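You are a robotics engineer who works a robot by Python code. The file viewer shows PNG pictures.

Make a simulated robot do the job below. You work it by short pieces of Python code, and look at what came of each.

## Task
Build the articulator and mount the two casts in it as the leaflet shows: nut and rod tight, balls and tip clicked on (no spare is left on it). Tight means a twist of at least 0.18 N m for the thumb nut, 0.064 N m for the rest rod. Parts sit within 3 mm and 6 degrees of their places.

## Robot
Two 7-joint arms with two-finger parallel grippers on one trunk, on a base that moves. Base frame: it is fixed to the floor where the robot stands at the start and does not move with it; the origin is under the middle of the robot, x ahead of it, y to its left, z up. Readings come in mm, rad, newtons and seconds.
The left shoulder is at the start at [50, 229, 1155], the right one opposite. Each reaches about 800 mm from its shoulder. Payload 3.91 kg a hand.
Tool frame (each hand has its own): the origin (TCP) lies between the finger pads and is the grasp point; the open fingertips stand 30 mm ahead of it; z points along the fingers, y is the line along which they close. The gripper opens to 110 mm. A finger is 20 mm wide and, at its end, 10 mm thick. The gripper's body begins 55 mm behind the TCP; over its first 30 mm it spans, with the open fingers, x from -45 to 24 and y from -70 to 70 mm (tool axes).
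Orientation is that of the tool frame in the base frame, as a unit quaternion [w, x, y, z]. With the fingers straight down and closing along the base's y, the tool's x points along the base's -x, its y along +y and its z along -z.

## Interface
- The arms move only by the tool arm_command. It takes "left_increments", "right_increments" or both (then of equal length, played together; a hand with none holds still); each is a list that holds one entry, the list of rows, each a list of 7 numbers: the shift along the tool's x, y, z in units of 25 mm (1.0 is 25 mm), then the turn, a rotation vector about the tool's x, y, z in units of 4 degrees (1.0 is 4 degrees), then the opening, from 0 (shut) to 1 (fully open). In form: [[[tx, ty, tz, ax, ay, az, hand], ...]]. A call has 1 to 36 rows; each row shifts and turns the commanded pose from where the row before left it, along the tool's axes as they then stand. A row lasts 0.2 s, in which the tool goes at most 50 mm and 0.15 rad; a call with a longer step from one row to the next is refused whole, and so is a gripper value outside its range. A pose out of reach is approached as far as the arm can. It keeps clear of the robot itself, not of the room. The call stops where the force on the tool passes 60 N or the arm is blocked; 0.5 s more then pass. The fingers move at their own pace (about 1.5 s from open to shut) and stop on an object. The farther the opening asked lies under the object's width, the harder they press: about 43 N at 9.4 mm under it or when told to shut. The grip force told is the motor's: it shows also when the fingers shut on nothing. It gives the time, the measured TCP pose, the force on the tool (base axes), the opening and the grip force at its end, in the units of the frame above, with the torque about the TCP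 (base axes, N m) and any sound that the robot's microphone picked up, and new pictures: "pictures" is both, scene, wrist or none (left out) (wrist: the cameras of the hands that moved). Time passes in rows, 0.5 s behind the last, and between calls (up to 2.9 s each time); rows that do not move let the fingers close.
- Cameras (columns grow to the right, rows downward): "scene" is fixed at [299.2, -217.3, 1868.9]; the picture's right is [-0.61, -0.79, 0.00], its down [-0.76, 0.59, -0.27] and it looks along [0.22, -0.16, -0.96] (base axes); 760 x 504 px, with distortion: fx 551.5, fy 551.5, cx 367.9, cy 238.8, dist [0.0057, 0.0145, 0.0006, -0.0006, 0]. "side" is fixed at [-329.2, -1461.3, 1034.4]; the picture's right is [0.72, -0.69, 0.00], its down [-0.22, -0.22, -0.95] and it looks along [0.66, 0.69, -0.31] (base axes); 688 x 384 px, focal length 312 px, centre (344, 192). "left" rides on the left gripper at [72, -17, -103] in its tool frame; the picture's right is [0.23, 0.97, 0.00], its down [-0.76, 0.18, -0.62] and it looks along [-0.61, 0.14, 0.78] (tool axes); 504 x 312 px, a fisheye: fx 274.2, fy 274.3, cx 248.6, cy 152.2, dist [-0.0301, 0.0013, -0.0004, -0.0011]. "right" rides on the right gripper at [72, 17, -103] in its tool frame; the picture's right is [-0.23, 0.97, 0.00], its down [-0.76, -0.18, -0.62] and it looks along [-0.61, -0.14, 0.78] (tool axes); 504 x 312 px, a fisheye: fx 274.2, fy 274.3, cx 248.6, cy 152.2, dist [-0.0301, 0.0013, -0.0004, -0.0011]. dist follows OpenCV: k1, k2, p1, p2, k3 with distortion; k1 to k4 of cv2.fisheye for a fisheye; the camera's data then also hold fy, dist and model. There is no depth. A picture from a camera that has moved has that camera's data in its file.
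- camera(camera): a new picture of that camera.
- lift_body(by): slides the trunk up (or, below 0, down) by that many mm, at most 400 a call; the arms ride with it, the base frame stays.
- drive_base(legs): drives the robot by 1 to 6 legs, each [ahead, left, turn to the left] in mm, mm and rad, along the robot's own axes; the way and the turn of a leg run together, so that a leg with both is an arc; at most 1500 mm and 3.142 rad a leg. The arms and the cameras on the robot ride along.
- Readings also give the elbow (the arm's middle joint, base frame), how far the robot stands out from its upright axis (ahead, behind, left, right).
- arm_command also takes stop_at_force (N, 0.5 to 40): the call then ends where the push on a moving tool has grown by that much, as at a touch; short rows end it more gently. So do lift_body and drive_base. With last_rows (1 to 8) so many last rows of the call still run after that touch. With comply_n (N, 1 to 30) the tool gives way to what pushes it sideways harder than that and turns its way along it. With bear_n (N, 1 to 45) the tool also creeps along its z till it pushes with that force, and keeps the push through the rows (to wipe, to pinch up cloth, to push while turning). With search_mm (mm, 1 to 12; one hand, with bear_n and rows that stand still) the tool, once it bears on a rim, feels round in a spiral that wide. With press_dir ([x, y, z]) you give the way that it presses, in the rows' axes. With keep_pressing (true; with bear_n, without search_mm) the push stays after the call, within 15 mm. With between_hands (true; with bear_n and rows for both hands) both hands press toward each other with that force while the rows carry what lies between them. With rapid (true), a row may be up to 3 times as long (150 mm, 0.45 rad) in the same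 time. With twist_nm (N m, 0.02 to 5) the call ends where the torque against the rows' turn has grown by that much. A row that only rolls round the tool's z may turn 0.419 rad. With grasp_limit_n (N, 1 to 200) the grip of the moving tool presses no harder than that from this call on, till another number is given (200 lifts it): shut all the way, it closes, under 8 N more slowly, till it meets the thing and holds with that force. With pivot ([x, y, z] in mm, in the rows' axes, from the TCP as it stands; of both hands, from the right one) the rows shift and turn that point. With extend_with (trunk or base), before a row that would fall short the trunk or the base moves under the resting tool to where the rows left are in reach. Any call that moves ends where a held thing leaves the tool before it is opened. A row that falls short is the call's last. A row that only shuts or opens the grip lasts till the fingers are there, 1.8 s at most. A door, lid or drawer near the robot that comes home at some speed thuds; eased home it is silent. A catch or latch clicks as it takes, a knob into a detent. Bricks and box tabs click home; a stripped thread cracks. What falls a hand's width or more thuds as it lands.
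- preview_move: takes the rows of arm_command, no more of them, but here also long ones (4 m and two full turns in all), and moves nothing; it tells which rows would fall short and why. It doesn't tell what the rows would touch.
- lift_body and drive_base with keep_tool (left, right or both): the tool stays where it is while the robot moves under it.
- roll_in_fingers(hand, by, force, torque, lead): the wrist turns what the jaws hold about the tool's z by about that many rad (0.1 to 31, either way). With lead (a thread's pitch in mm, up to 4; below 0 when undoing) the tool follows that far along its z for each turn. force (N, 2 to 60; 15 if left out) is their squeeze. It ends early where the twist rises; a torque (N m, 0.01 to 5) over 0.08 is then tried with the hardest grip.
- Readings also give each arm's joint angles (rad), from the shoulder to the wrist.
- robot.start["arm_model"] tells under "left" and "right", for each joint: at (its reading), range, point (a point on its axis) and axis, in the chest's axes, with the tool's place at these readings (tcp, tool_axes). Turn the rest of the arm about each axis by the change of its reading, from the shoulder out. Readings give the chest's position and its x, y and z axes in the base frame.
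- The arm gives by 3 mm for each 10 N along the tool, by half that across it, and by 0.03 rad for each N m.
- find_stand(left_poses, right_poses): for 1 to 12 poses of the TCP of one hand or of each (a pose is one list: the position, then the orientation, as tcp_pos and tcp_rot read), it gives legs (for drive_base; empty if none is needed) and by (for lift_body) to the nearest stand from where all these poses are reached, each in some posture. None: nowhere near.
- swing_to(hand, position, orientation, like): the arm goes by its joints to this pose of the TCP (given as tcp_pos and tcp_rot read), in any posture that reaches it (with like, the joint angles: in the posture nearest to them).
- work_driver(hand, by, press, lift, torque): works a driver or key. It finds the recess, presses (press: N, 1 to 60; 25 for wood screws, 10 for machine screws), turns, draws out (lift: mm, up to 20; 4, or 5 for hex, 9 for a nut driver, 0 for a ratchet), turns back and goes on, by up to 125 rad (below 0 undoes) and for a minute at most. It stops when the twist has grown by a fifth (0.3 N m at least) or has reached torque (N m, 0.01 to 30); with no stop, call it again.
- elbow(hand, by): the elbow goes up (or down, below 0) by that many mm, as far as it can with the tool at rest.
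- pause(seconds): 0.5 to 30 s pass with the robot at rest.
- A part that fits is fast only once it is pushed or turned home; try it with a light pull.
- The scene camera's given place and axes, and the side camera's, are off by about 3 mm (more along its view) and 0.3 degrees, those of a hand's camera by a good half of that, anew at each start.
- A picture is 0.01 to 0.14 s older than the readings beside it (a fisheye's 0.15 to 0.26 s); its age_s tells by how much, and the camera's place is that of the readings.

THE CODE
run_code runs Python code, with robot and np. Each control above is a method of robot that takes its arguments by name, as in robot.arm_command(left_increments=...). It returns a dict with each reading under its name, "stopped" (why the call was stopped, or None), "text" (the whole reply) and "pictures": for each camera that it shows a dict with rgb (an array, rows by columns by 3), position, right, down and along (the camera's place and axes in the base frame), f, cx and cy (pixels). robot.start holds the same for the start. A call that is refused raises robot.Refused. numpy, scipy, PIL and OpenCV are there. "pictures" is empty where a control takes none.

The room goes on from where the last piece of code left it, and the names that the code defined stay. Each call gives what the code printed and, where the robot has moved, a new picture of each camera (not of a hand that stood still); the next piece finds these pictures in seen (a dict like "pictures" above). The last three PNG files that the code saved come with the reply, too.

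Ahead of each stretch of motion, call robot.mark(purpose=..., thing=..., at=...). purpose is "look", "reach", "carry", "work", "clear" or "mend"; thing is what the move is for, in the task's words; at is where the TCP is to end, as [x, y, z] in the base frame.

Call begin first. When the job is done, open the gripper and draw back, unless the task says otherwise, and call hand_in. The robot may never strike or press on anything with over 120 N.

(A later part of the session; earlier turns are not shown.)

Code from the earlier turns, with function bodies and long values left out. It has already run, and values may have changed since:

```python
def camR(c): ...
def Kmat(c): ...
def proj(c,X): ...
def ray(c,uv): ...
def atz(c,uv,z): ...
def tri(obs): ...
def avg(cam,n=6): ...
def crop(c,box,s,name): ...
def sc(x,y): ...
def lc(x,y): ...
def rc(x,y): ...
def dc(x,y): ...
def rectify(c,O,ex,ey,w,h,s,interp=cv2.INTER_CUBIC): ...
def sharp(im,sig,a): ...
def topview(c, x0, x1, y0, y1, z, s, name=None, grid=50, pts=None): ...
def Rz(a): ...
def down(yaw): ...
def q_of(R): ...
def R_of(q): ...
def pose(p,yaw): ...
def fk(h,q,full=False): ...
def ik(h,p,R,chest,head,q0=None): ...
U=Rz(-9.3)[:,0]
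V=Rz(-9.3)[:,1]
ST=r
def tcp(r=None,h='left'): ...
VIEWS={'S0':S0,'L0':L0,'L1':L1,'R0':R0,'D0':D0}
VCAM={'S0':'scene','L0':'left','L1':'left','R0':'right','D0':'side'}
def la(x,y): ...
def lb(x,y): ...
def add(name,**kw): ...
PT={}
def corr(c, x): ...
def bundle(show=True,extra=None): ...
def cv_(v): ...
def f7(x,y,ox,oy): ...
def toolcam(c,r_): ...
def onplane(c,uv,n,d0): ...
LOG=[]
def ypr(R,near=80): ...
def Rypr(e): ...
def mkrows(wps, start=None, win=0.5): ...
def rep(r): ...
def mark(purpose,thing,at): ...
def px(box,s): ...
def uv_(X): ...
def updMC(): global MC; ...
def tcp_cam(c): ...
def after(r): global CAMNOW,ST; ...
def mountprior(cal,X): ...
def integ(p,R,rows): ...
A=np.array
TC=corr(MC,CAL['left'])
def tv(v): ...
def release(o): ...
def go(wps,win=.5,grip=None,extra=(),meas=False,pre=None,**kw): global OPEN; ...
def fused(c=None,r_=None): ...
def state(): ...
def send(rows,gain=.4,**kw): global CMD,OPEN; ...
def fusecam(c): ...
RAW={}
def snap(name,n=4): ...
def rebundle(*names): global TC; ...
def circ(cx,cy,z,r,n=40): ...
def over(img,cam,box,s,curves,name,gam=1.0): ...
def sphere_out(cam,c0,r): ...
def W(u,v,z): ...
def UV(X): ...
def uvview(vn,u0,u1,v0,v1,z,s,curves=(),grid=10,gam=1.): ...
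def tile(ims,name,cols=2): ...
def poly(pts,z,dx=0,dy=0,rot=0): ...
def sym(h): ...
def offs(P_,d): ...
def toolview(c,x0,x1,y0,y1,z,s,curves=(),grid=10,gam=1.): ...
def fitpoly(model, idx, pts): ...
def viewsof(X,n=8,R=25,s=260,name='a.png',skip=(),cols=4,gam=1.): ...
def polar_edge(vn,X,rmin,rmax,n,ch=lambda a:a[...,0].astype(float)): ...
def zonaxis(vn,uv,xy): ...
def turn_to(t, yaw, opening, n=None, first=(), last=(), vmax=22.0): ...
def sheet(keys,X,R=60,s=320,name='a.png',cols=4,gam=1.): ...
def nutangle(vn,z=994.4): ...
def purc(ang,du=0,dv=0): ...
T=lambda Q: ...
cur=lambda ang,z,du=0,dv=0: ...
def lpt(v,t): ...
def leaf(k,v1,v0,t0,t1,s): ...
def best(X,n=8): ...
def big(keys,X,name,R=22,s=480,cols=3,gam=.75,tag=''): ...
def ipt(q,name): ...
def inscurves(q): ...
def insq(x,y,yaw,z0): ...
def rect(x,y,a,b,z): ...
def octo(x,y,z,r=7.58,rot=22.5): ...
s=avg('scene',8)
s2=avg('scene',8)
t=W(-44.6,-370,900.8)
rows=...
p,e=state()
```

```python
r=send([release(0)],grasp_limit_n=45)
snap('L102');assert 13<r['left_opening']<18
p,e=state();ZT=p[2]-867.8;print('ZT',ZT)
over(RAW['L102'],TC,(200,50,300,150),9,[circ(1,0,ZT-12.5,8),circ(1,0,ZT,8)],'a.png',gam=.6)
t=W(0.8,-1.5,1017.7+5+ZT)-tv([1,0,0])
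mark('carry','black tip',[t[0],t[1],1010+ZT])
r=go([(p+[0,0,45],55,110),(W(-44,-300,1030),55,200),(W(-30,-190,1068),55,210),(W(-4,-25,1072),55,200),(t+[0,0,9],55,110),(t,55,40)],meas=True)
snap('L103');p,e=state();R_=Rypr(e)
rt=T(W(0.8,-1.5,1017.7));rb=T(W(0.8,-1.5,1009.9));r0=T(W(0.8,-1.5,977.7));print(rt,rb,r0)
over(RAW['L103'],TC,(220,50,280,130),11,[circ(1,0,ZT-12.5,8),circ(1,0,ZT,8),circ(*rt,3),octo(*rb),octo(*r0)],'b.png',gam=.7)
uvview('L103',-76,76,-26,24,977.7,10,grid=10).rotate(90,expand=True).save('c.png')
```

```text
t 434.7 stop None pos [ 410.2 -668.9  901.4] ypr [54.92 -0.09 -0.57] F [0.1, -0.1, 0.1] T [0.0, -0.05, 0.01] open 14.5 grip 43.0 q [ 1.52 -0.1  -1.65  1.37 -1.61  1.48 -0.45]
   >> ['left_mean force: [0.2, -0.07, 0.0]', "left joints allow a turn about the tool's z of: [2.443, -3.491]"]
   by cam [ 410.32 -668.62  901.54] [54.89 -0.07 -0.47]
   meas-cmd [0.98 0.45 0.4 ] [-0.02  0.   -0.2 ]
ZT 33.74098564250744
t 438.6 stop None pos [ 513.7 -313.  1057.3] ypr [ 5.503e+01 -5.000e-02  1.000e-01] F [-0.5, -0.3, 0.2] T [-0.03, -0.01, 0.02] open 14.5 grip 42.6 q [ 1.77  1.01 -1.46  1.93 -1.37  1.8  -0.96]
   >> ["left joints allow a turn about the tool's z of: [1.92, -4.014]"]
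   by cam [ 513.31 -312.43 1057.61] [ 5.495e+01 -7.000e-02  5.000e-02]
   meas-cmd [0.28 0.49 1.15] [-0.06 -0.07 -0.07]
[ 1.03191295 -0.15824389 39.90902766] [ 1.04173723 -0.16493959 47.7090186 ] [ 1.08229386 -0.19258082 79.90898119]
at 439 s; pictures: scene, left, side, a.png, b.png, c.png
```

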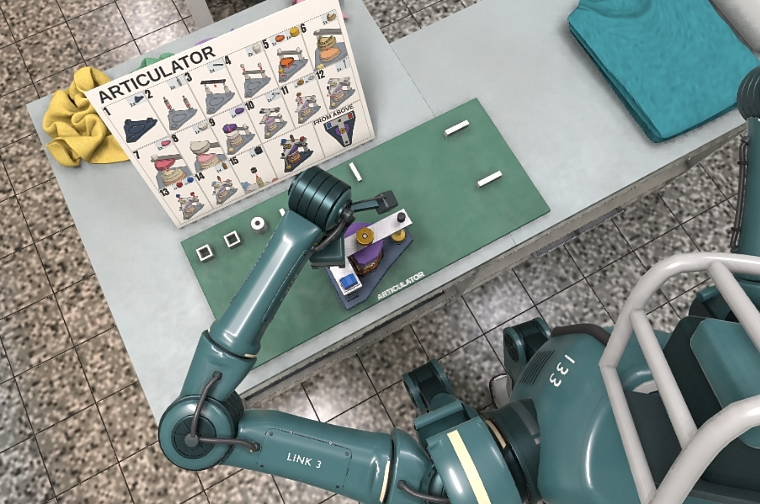

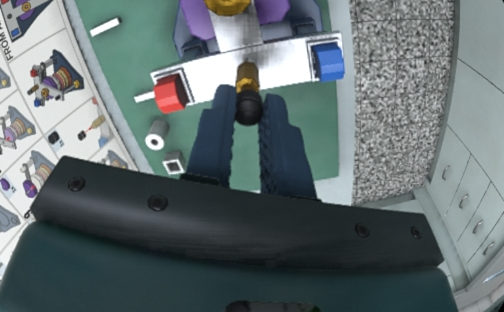

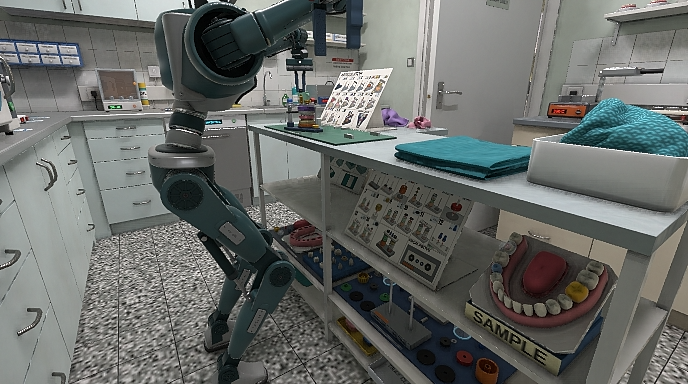

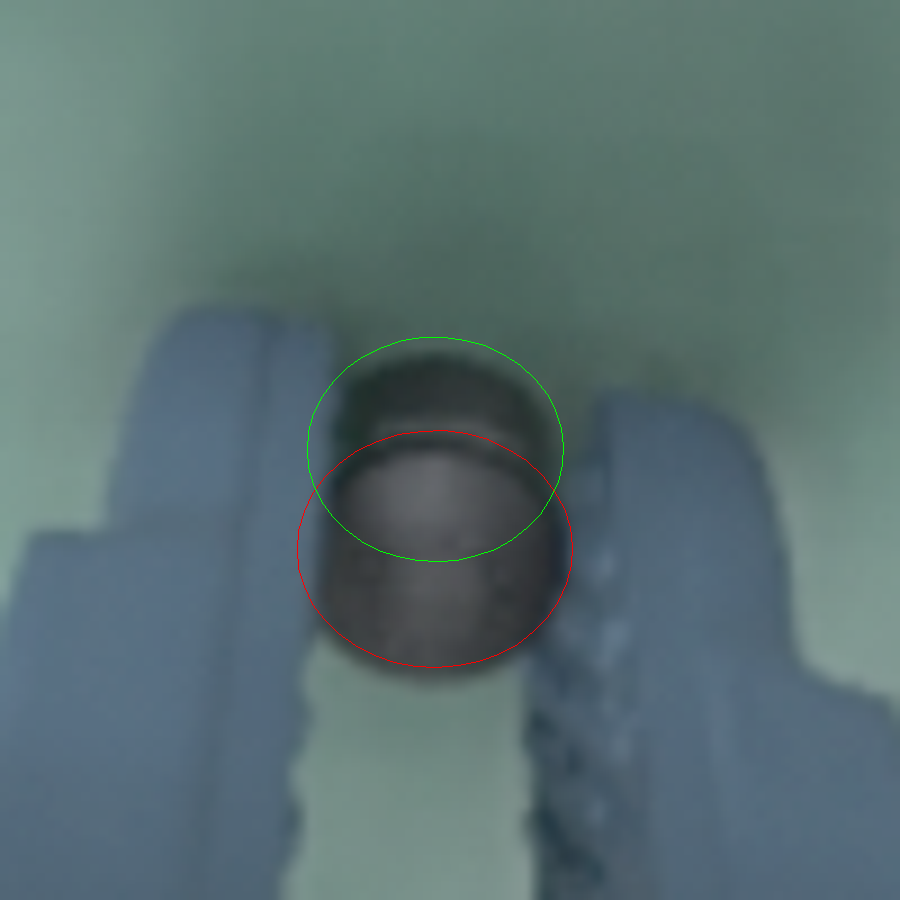

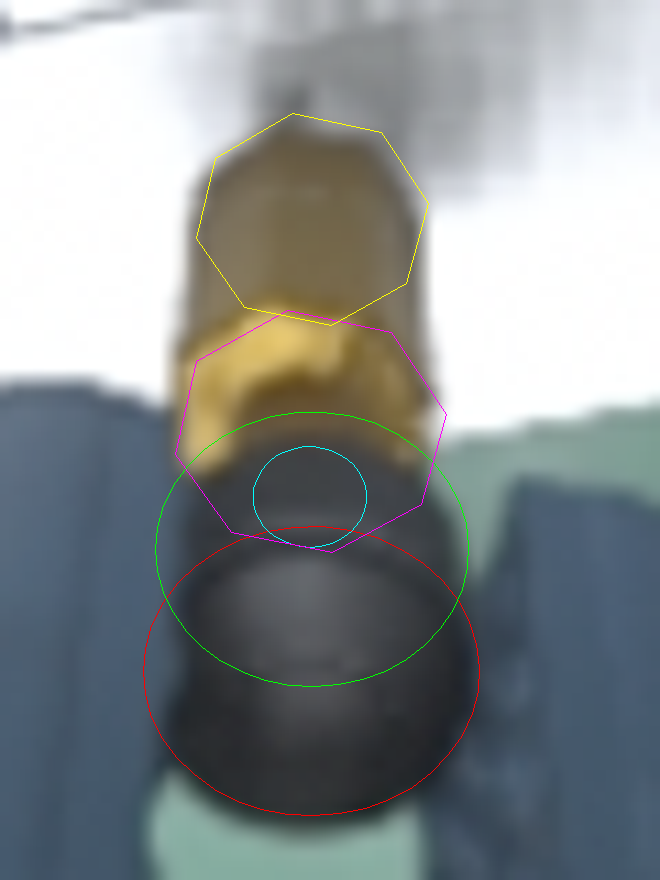

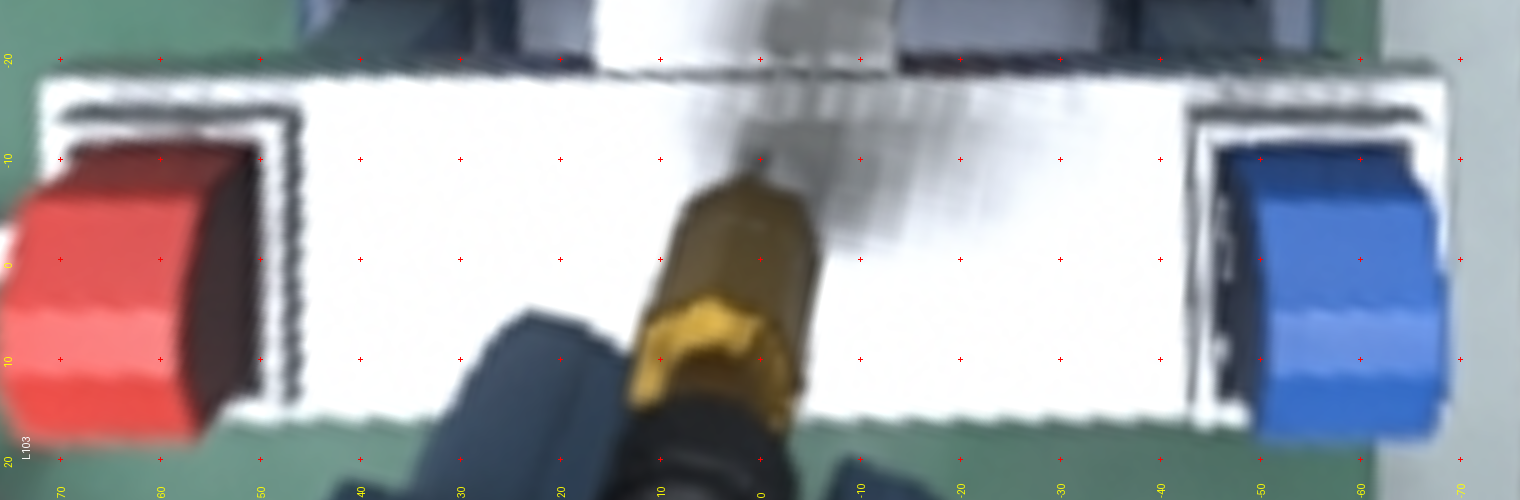

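```python
for l in LOG:
    if 'snap' in l['text'] or 'click' in l['text']: print(l['time'],l['left_ft_force'],l['stopped'],[x for x in l['text'].split('\n') if 'snap' in x or 'click' in x or 'mean' in x])
t=p+tv([0.8,-0.7,0])
r=go([(np.r_[t[:2],1055],55,7),(np.r_[t[:2],1042],55,8)],meas=True,stop_at_force=4,win=.3)
snap('L104');p,e=state();R_=Rypr(e);print('bottom at',p[2]-ZT)
rb=T(W(0.8,-1.5,1009.9));r0=T(W(0.8,-1.5,977.7));print(rb)
over(RAW['L104'],TC,(220,50,280,130),11,[circ(-0.2,0,ZT-12.5,8),circ(-0.2,0,ZT,8),octo(0.2,0,rb[2]),octo(0.2,0,r0[2])],'b.png',gam=.7)
```

```text
54.7 [-0.2, -0.2, 0.9] stopped in row 12 (left hand): the force on the tool changed by as much as was asked; the commanded pose now lies on the row's line, as far along as the tool got ['heard: snap']
66.4 [-0.2, 1.0, 0.8] stopped in row 13 (left hand): the force on the tool changed by as much as was asked; the commanded pose now lies on the row's line, as far along as the tool got ['heard: snap']
t 440.7 stop stopped in row 8 (left hand): the force on the tool changed by as much as was asked; the commanded pose now lies on the row's line, as far along as the tool got pos [ 511.8 -315.6 1050. ] ypr [ 5.503e+01 -5.000e-02  1.000e-01] F [-0.1, 0.0, 0.2] T [0.02, -0.03, 0.0] open 14.5 grip 43.0 q [ 1.75  1.   -1.46  1.94 -1.38  1.78 -0.96]
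   >> ["left joints allow a turn about the tool's z of: [1.92, -4.014]", "stopped in row 8 (left hand): the force on the tool changed by as much as was asked; the commanded pose now lies on the row's line, as far along as the tool got"]
   by cam [ 512.08 -315.31 1049.92] [54.92 -0.07  0.1 ]
bottom at 1016.1812424728391
[-2.02848186  0.44970472 40.02562299]
at 441 s; pictures: scene, left, side, b.png
```

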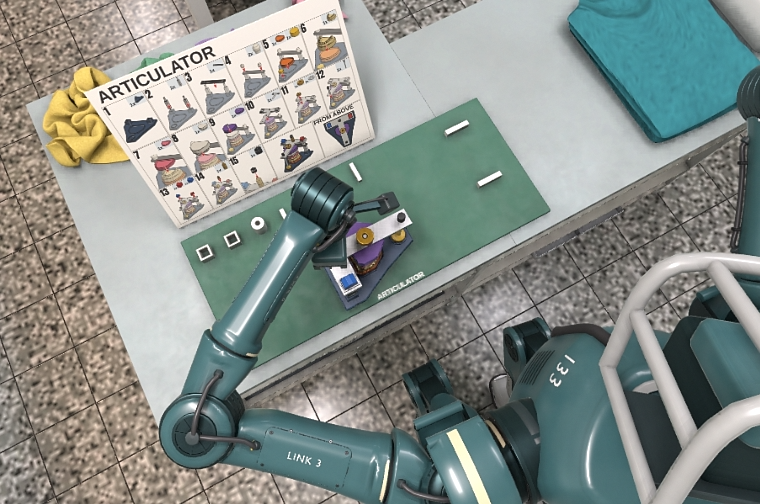

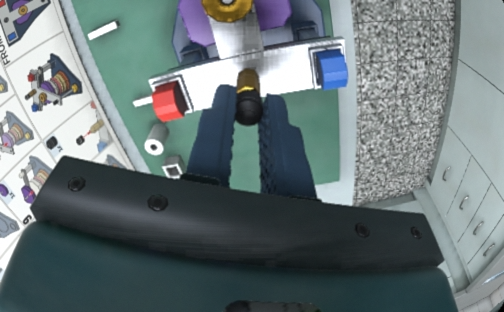

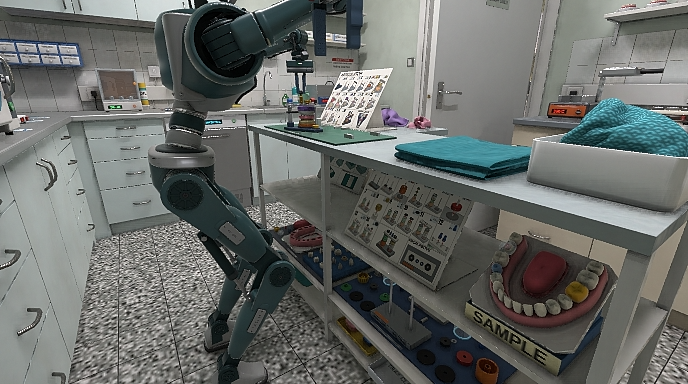

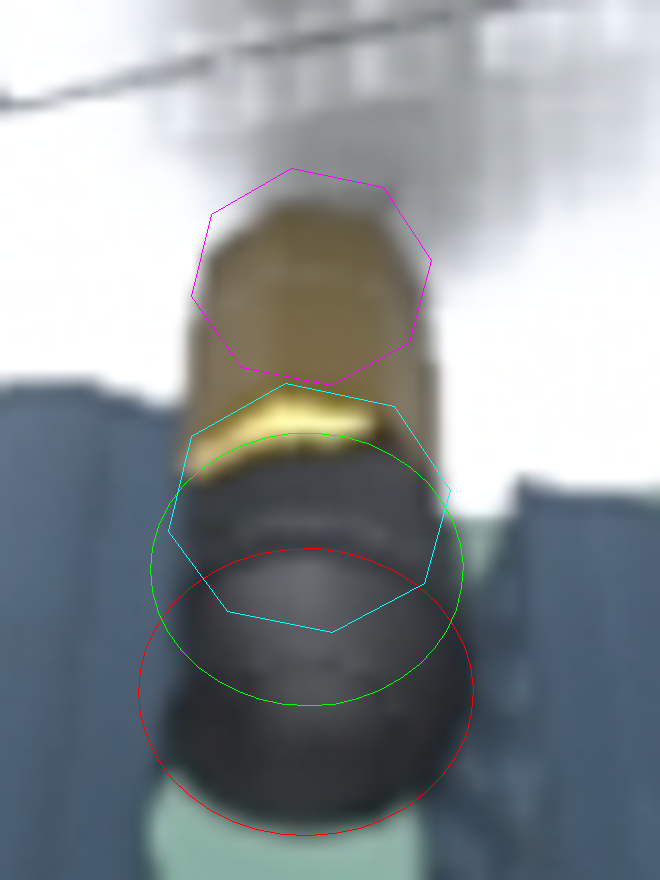

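```python
mark('work','black tip',[p[0],p[1],1010+ZT])
rows=[[-1.0/25,0.1/25,-0.2/25,0,0,0,0],[0,0,0,0,0,0,0]]+[[0,0,1.0/25,0,0,0,0]]*16
r=send(rows,stop_at_force=22)
snap('L105');p,e=state();R_=Rypr(e);print('bottom at',p[2]-ZT)
rb=T(W(0.8,-1.5,1009.9));r0=T(W(0.8,-1.5,977.7));print(rb)
over(RAW['L105'],TC,(220,50,280,130),11,[circ(-0.2,0,ZT-12.5,8),circ(-0.2,0,ZT,8),octo(0.2,0,rb[2]),octo(0.2,0,r0[2])],'b.png',gam=.7)
```

```text
t 444.6 stop None pos [ 513.7 -314.  1040.6] ypr [54.93 -0.25 -0.26] F [0.4, 3.1, 15.0] T [0.02, 0.0, -0.01] open 14.5 grip 43.0 q [ 1.73  1.02 -1.46  1.95 -1.4   1.76 -0.96]
   >> ["left joints allow a turn about the tool's z of: [1.92, -4.014]", 'heard: snap']
   by cam [ 513.44 -314.09 1040.47] [54.88 -0.24 -0.28]
   meas-cmd [0.89 0.31 6.34] [-0.04 -0.17 -0.38]
bottom at 1006.7276285335347
[-0.16715498  1.08733725 30.56471363]
at 445 s; pictures: scene, left, side, b.png
```

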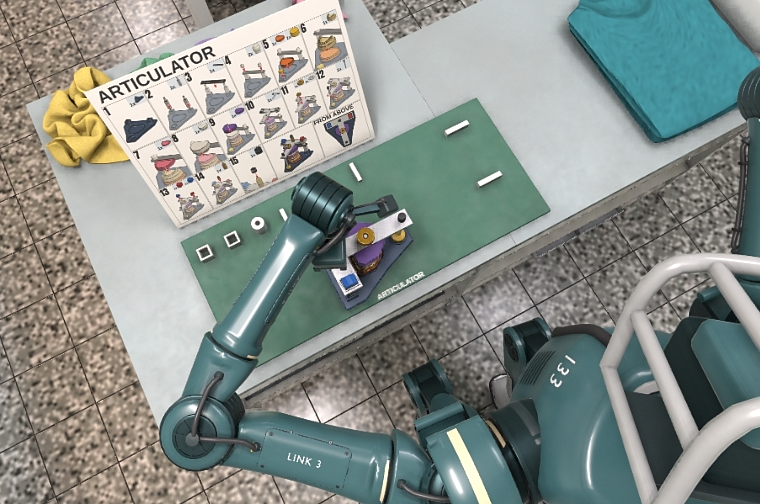

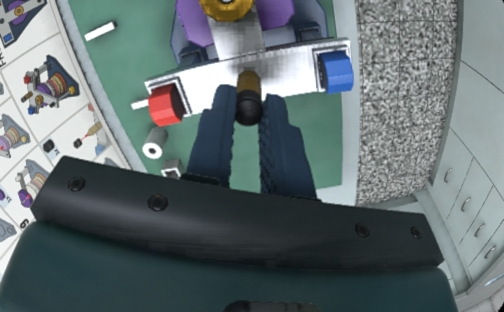

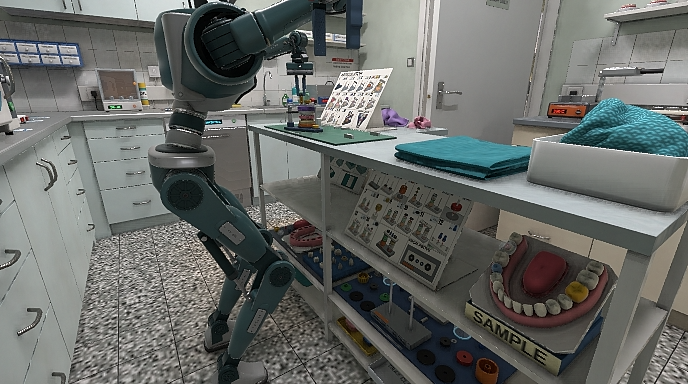

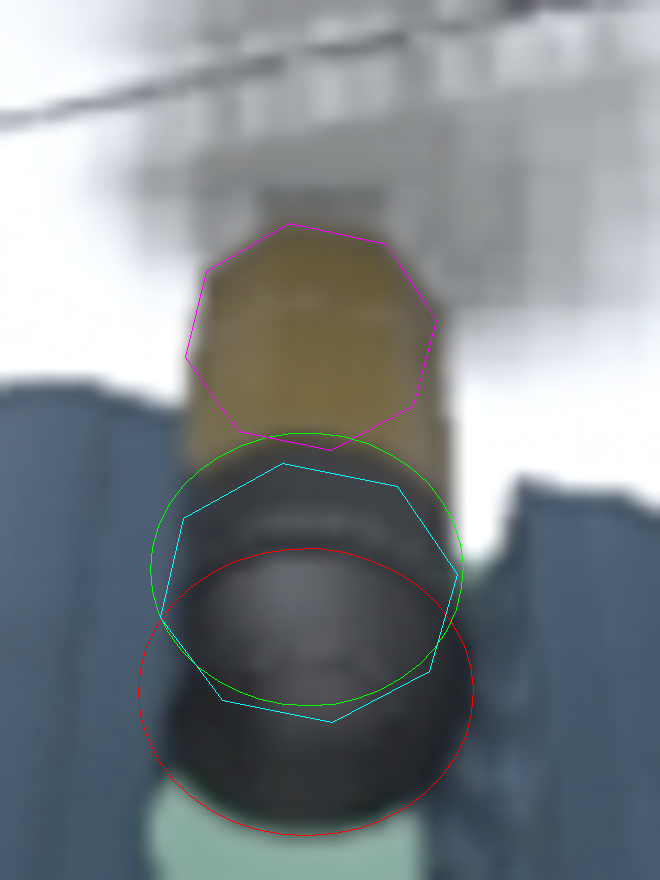

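```python
rows=[[0,0,-2.2/25,0,0,0,0]]*3+[[0,0,0,0,0,0,0]]*2
r=send(rows)
snap('L106');p,e=state();R_=Rypr(e);print('bottom at',p[2]-ZT)
s3=avg('scene',8)
tile([crop(s2,(330,195,420,315),7,'c.png'),crop(s3,(330,195,420,315),7,'c.png')],'b.png')
uvview('L106',-76,76,-26,24,977.7,10,grid=10).rotate(90,expand=True).save('a.png')
```

```text
t 445.7 stop None pos [ 513.7 -314.2 1040.9] ypr [ 5.492e+01 -5.000e-02  1.000e-01] F [1.4, 0.0, 0.1] T [0.03, -0.01, 0.0] open 14.5 grip 43.4 q [ 1.73  1.01 -1.46  1.94 -1.4   1.77 -0.96]
   >> ['left_mean force: [0.67, 0.69, 0.8]', "left joints allow a turn about the tool's z of: [1.92, -4.014]"]
   by cam [ 513.76 -314.13 1041.06] [54.95 -0.1   0.12]
   meas-cmd [ 0.86  0.16 -2.2 ] [0.04 0.04 0.17]
bottom at 1007.3176323876046
at 446 s; pictures: scene, side, c.png, b.png, a.png
```

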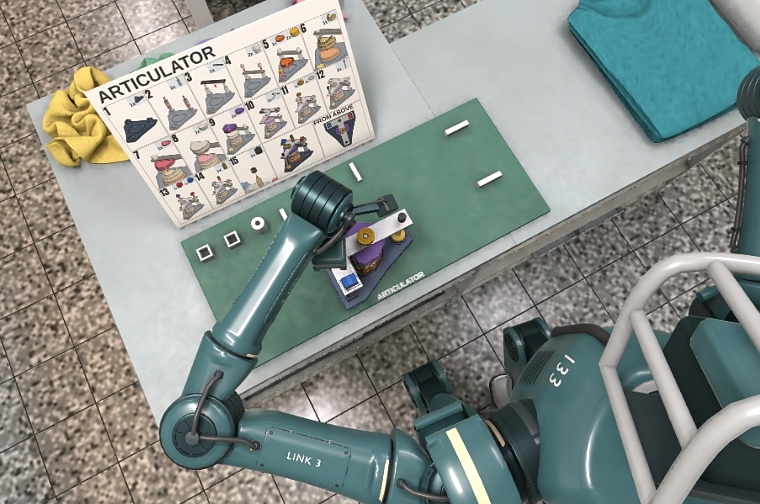

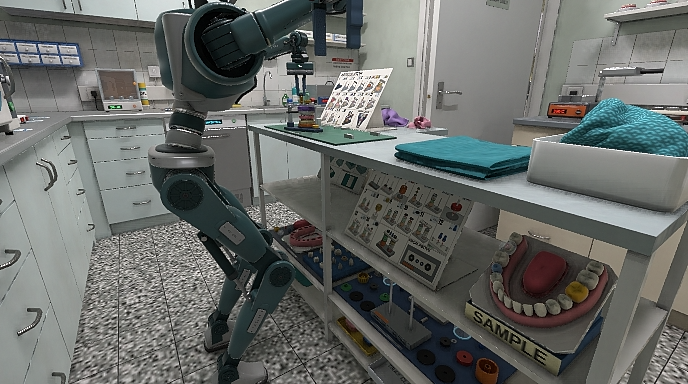

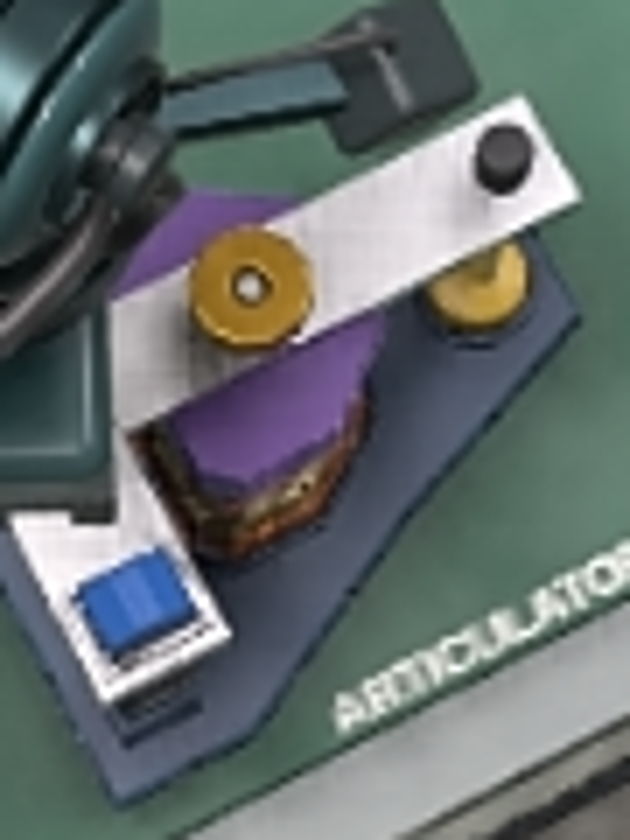

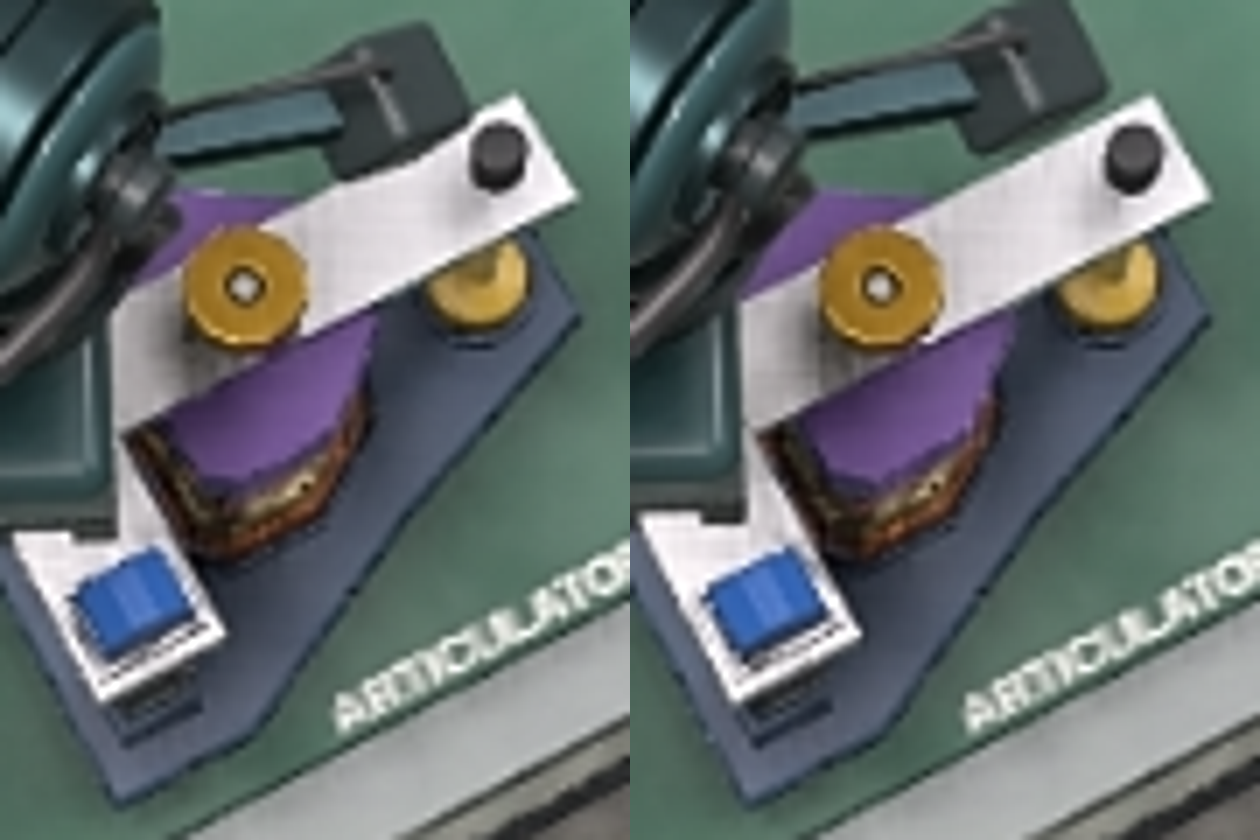

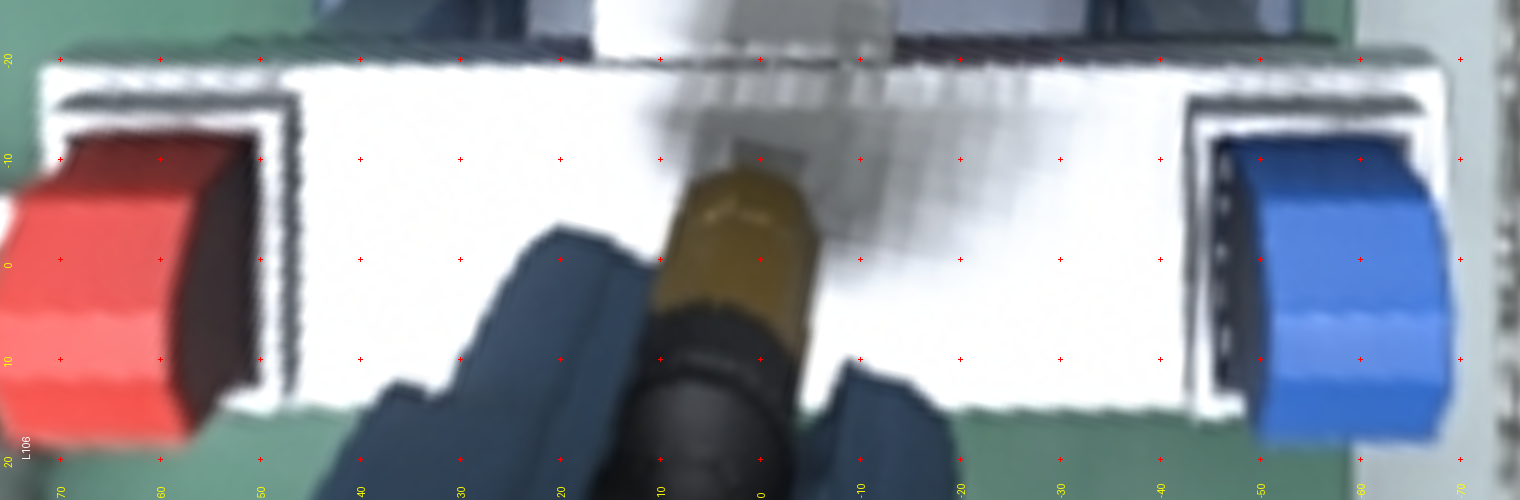

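```python
tile([uvview(k,-85,85,-70,30,881.6,4.6,grid=20) for k in ['L52','L100','L106']]+[uvview(k,-85,85,-70,30,977.7,4.6,grid=20) for k in ['L52','L100','L106']],'a.png',3)
VIEWS['S6']=s3;VCAM['S6']='scene';VIEWS['S5']=s2;VCAM['S5']='scene'
tile([uvview(k,-90,40,-165,35,z,4,grid=20) for z in (881.6,977.9) for k in ['S5','S6']],'b.png',2)
```

```text
at 446 s; pictures: a.png, b.png
```

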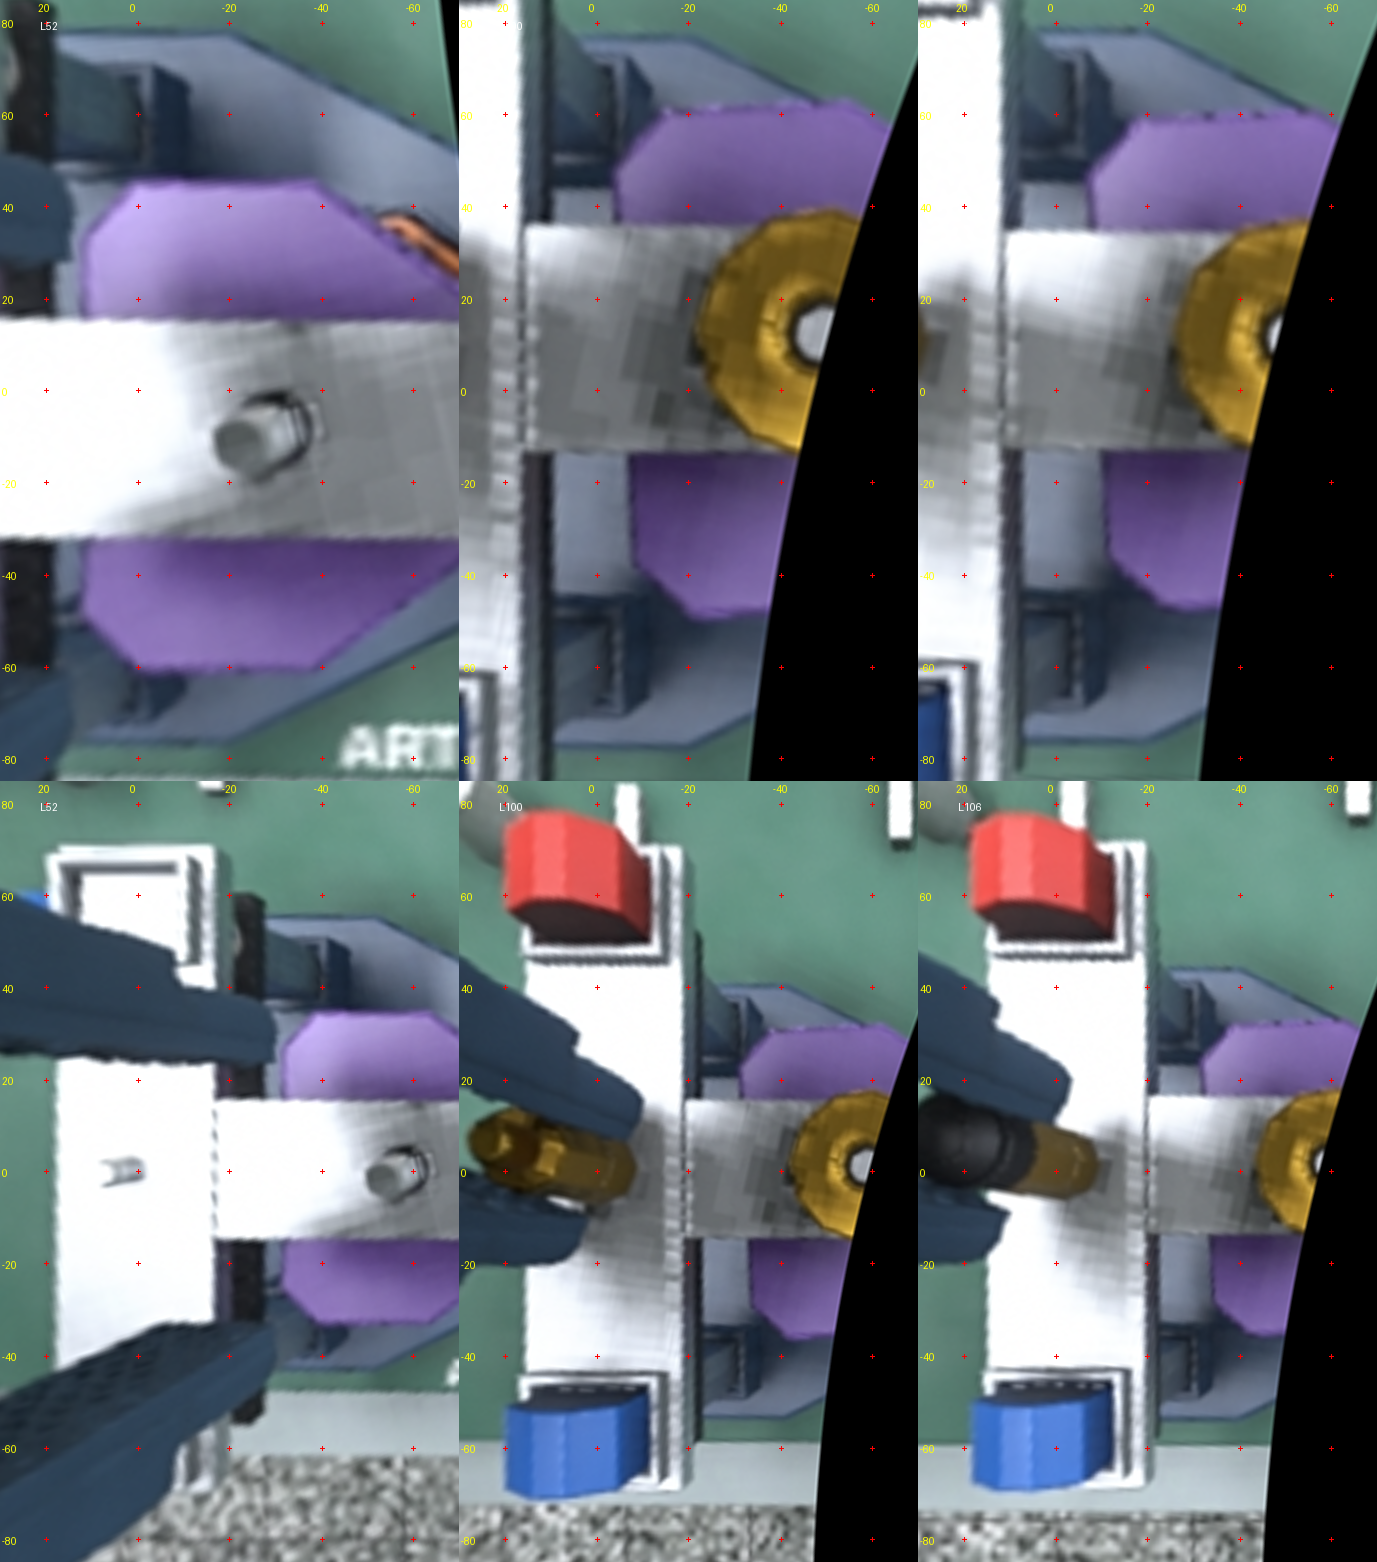

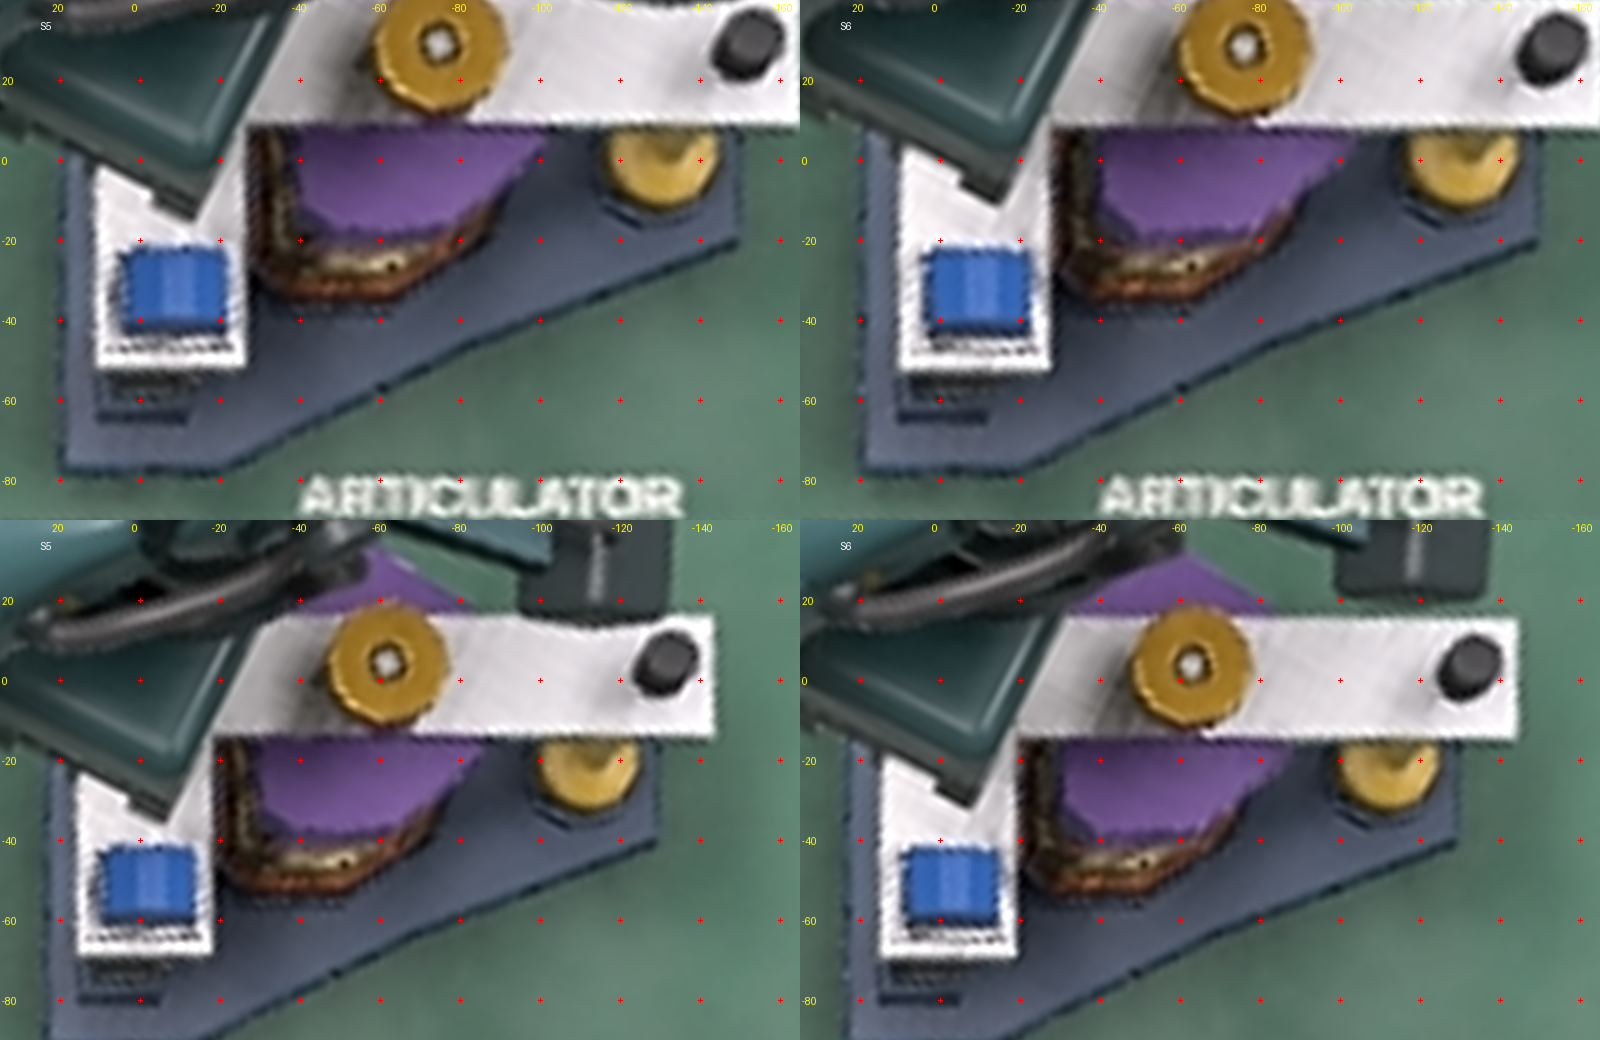

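```python
mark('mend','upper arm back to the centre line',p-0.9*U+1.4*V)
d=R_.T@(-0.9*U+1.4*V)
rows=[[float(d[0])/75,float(d[1])/75,0,0,0,0.04,0]]*3+[[0,0,0,0,0,0,0]]*2
r=send(rows,stop_at_force=6)
snap('L107');p,e=state();R_=Rypr(e)
VIEWS['S7']=avg('scene',8);VCAM['S7']='scene'
tile([uvview(k,-90,40,-165,35,977.9,4,grid=20) for k in ['S6','S7']],'b.png',2)
uvview('L107',-76,76,-26,24,977.7,10,grid=10).rotate(90,expand=True).save('a.png')
```

```text
t 446.9 stop None pos [ 512.5 -312.6 1041.9] ypr [54.92  0.    0.  ] F [0.6, -0.5, 2.1] T [-0.04, 0.02, 0.0] open 14.5 grip 43.0 q [ 1.73  1.02 -1.46  1.95 -1.4   1.77 -0.96]
   >> ['left_mean force: [0.77, -0.55, 2.82]', "left joints allow a turn about the tool's z of: [1.92, -4.014]"]
   by cam [ 512.42 -312.06 1041.19] [ 5.491e+01 -2.000e-02  3.000e-02]
   meas-cmd [-0.17  0.63 -1.19] [0.47 0.1  0.01]
at 447 s; pictures: scene, side, b.png, a.png
```

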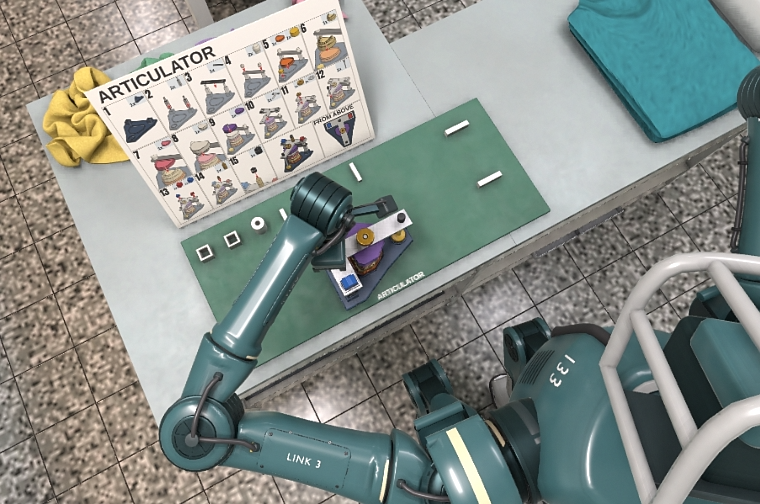

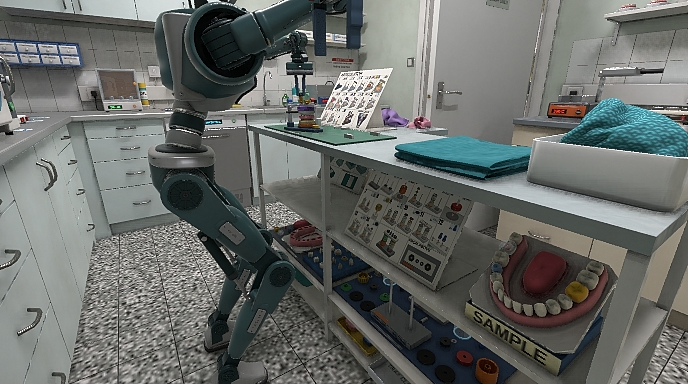

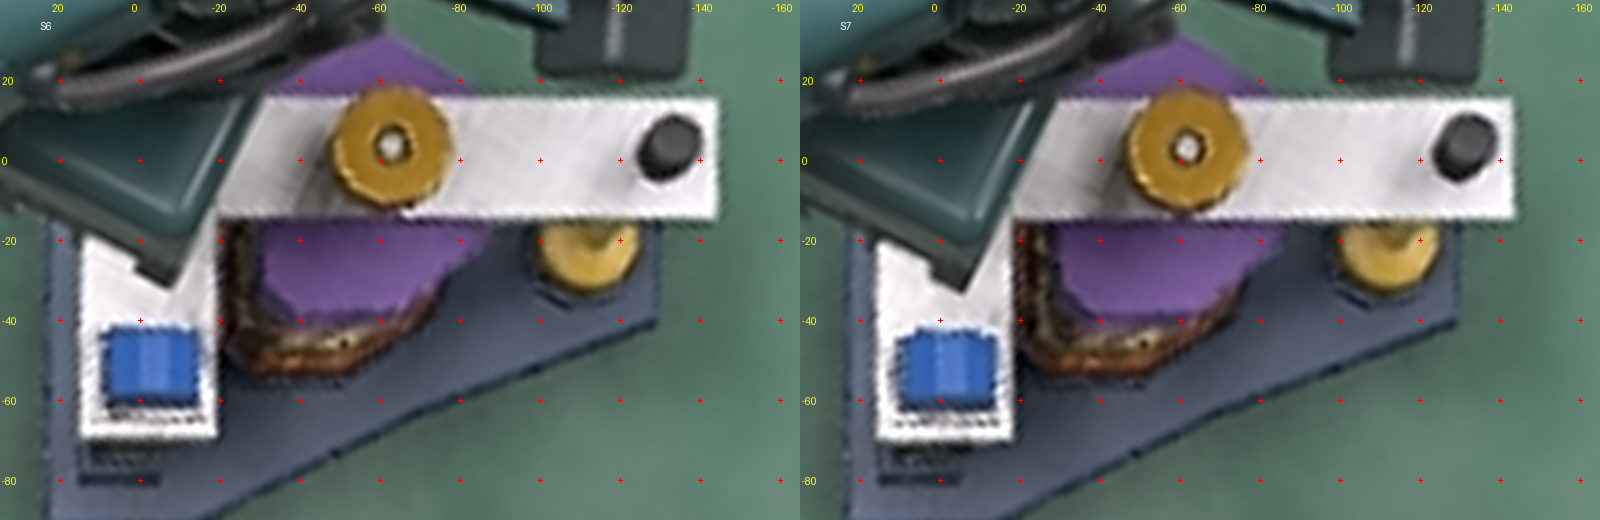

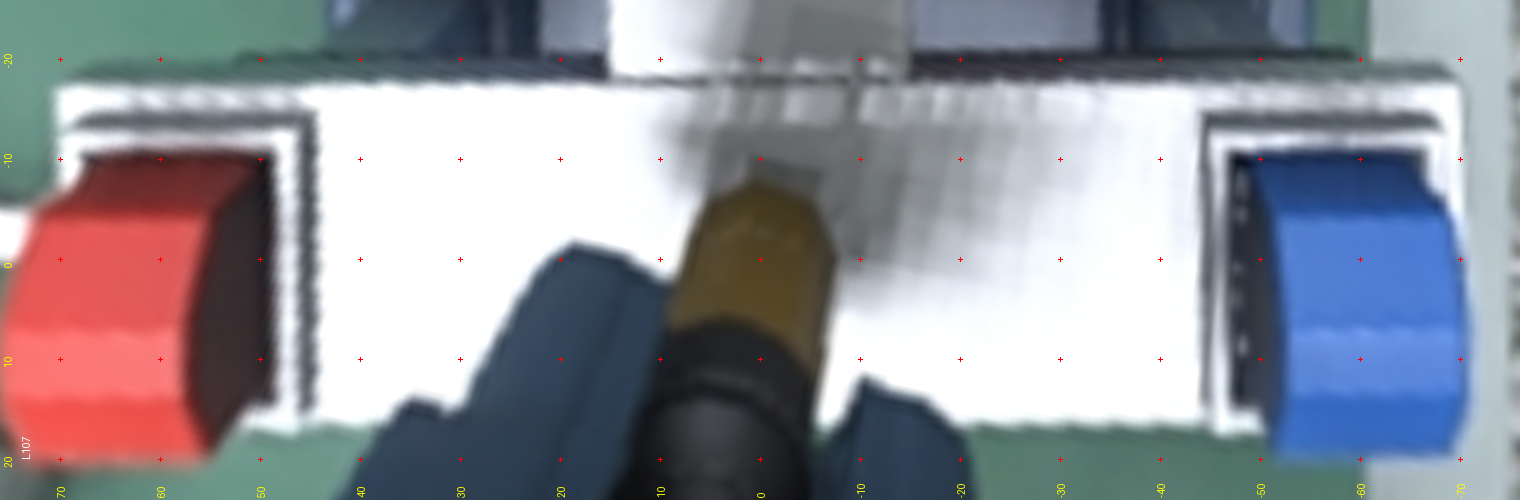

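```python
p,e=state()
t=W(-140,-15,1105)
mark('clear','finished articulator',t)
r=go([(p+[0,0,24],55,70,30),(W(-25,-3,1085),42,150,110),(t,-9.3,170,110)],pre=30,meas=True,grasp_limit_n=200,extra=[[0,0,0,0,0,0,1.0]]*2)
snap('L108',6)
crop(RAW['L108'],(110,0,350,170),6,'a.png')
VIEWS['S8']=avg('scene',10);VCAM['S8']='scene'
crop(VIEWS['S8'],(290,185,440,320),7,'b.png')
sd=avg('side',10);crop(sd,(270,80,350,145),12,'c.png')
```

```text
t 450.5 stop None pos [ 372.2 -303.7 1105.3] ypr [-9.4   0.25  0.21] F [-0.1, -0.7, 0.1] T [0.02, 0.01, 0.01] open 109.7 grip 0.0 q [ 1.84  1.09 -1.2   2.34 -1.03  1.91 -1.68]
   >> ['left_mean force: [-0.26, -0.01, 0.13]', "left joints allow a turn about the tool's z of: [1.396, -4.887]"]
   by cam [ 371.68 -304.18 1105.48] [-9.41  0.3   0.24]
   meas-cmd [-0.13 -0.56 -0.14] [0.17 0.33 0.19]
at 451 s; pictures: scene, left, side, a.png, b.png, c.png
```

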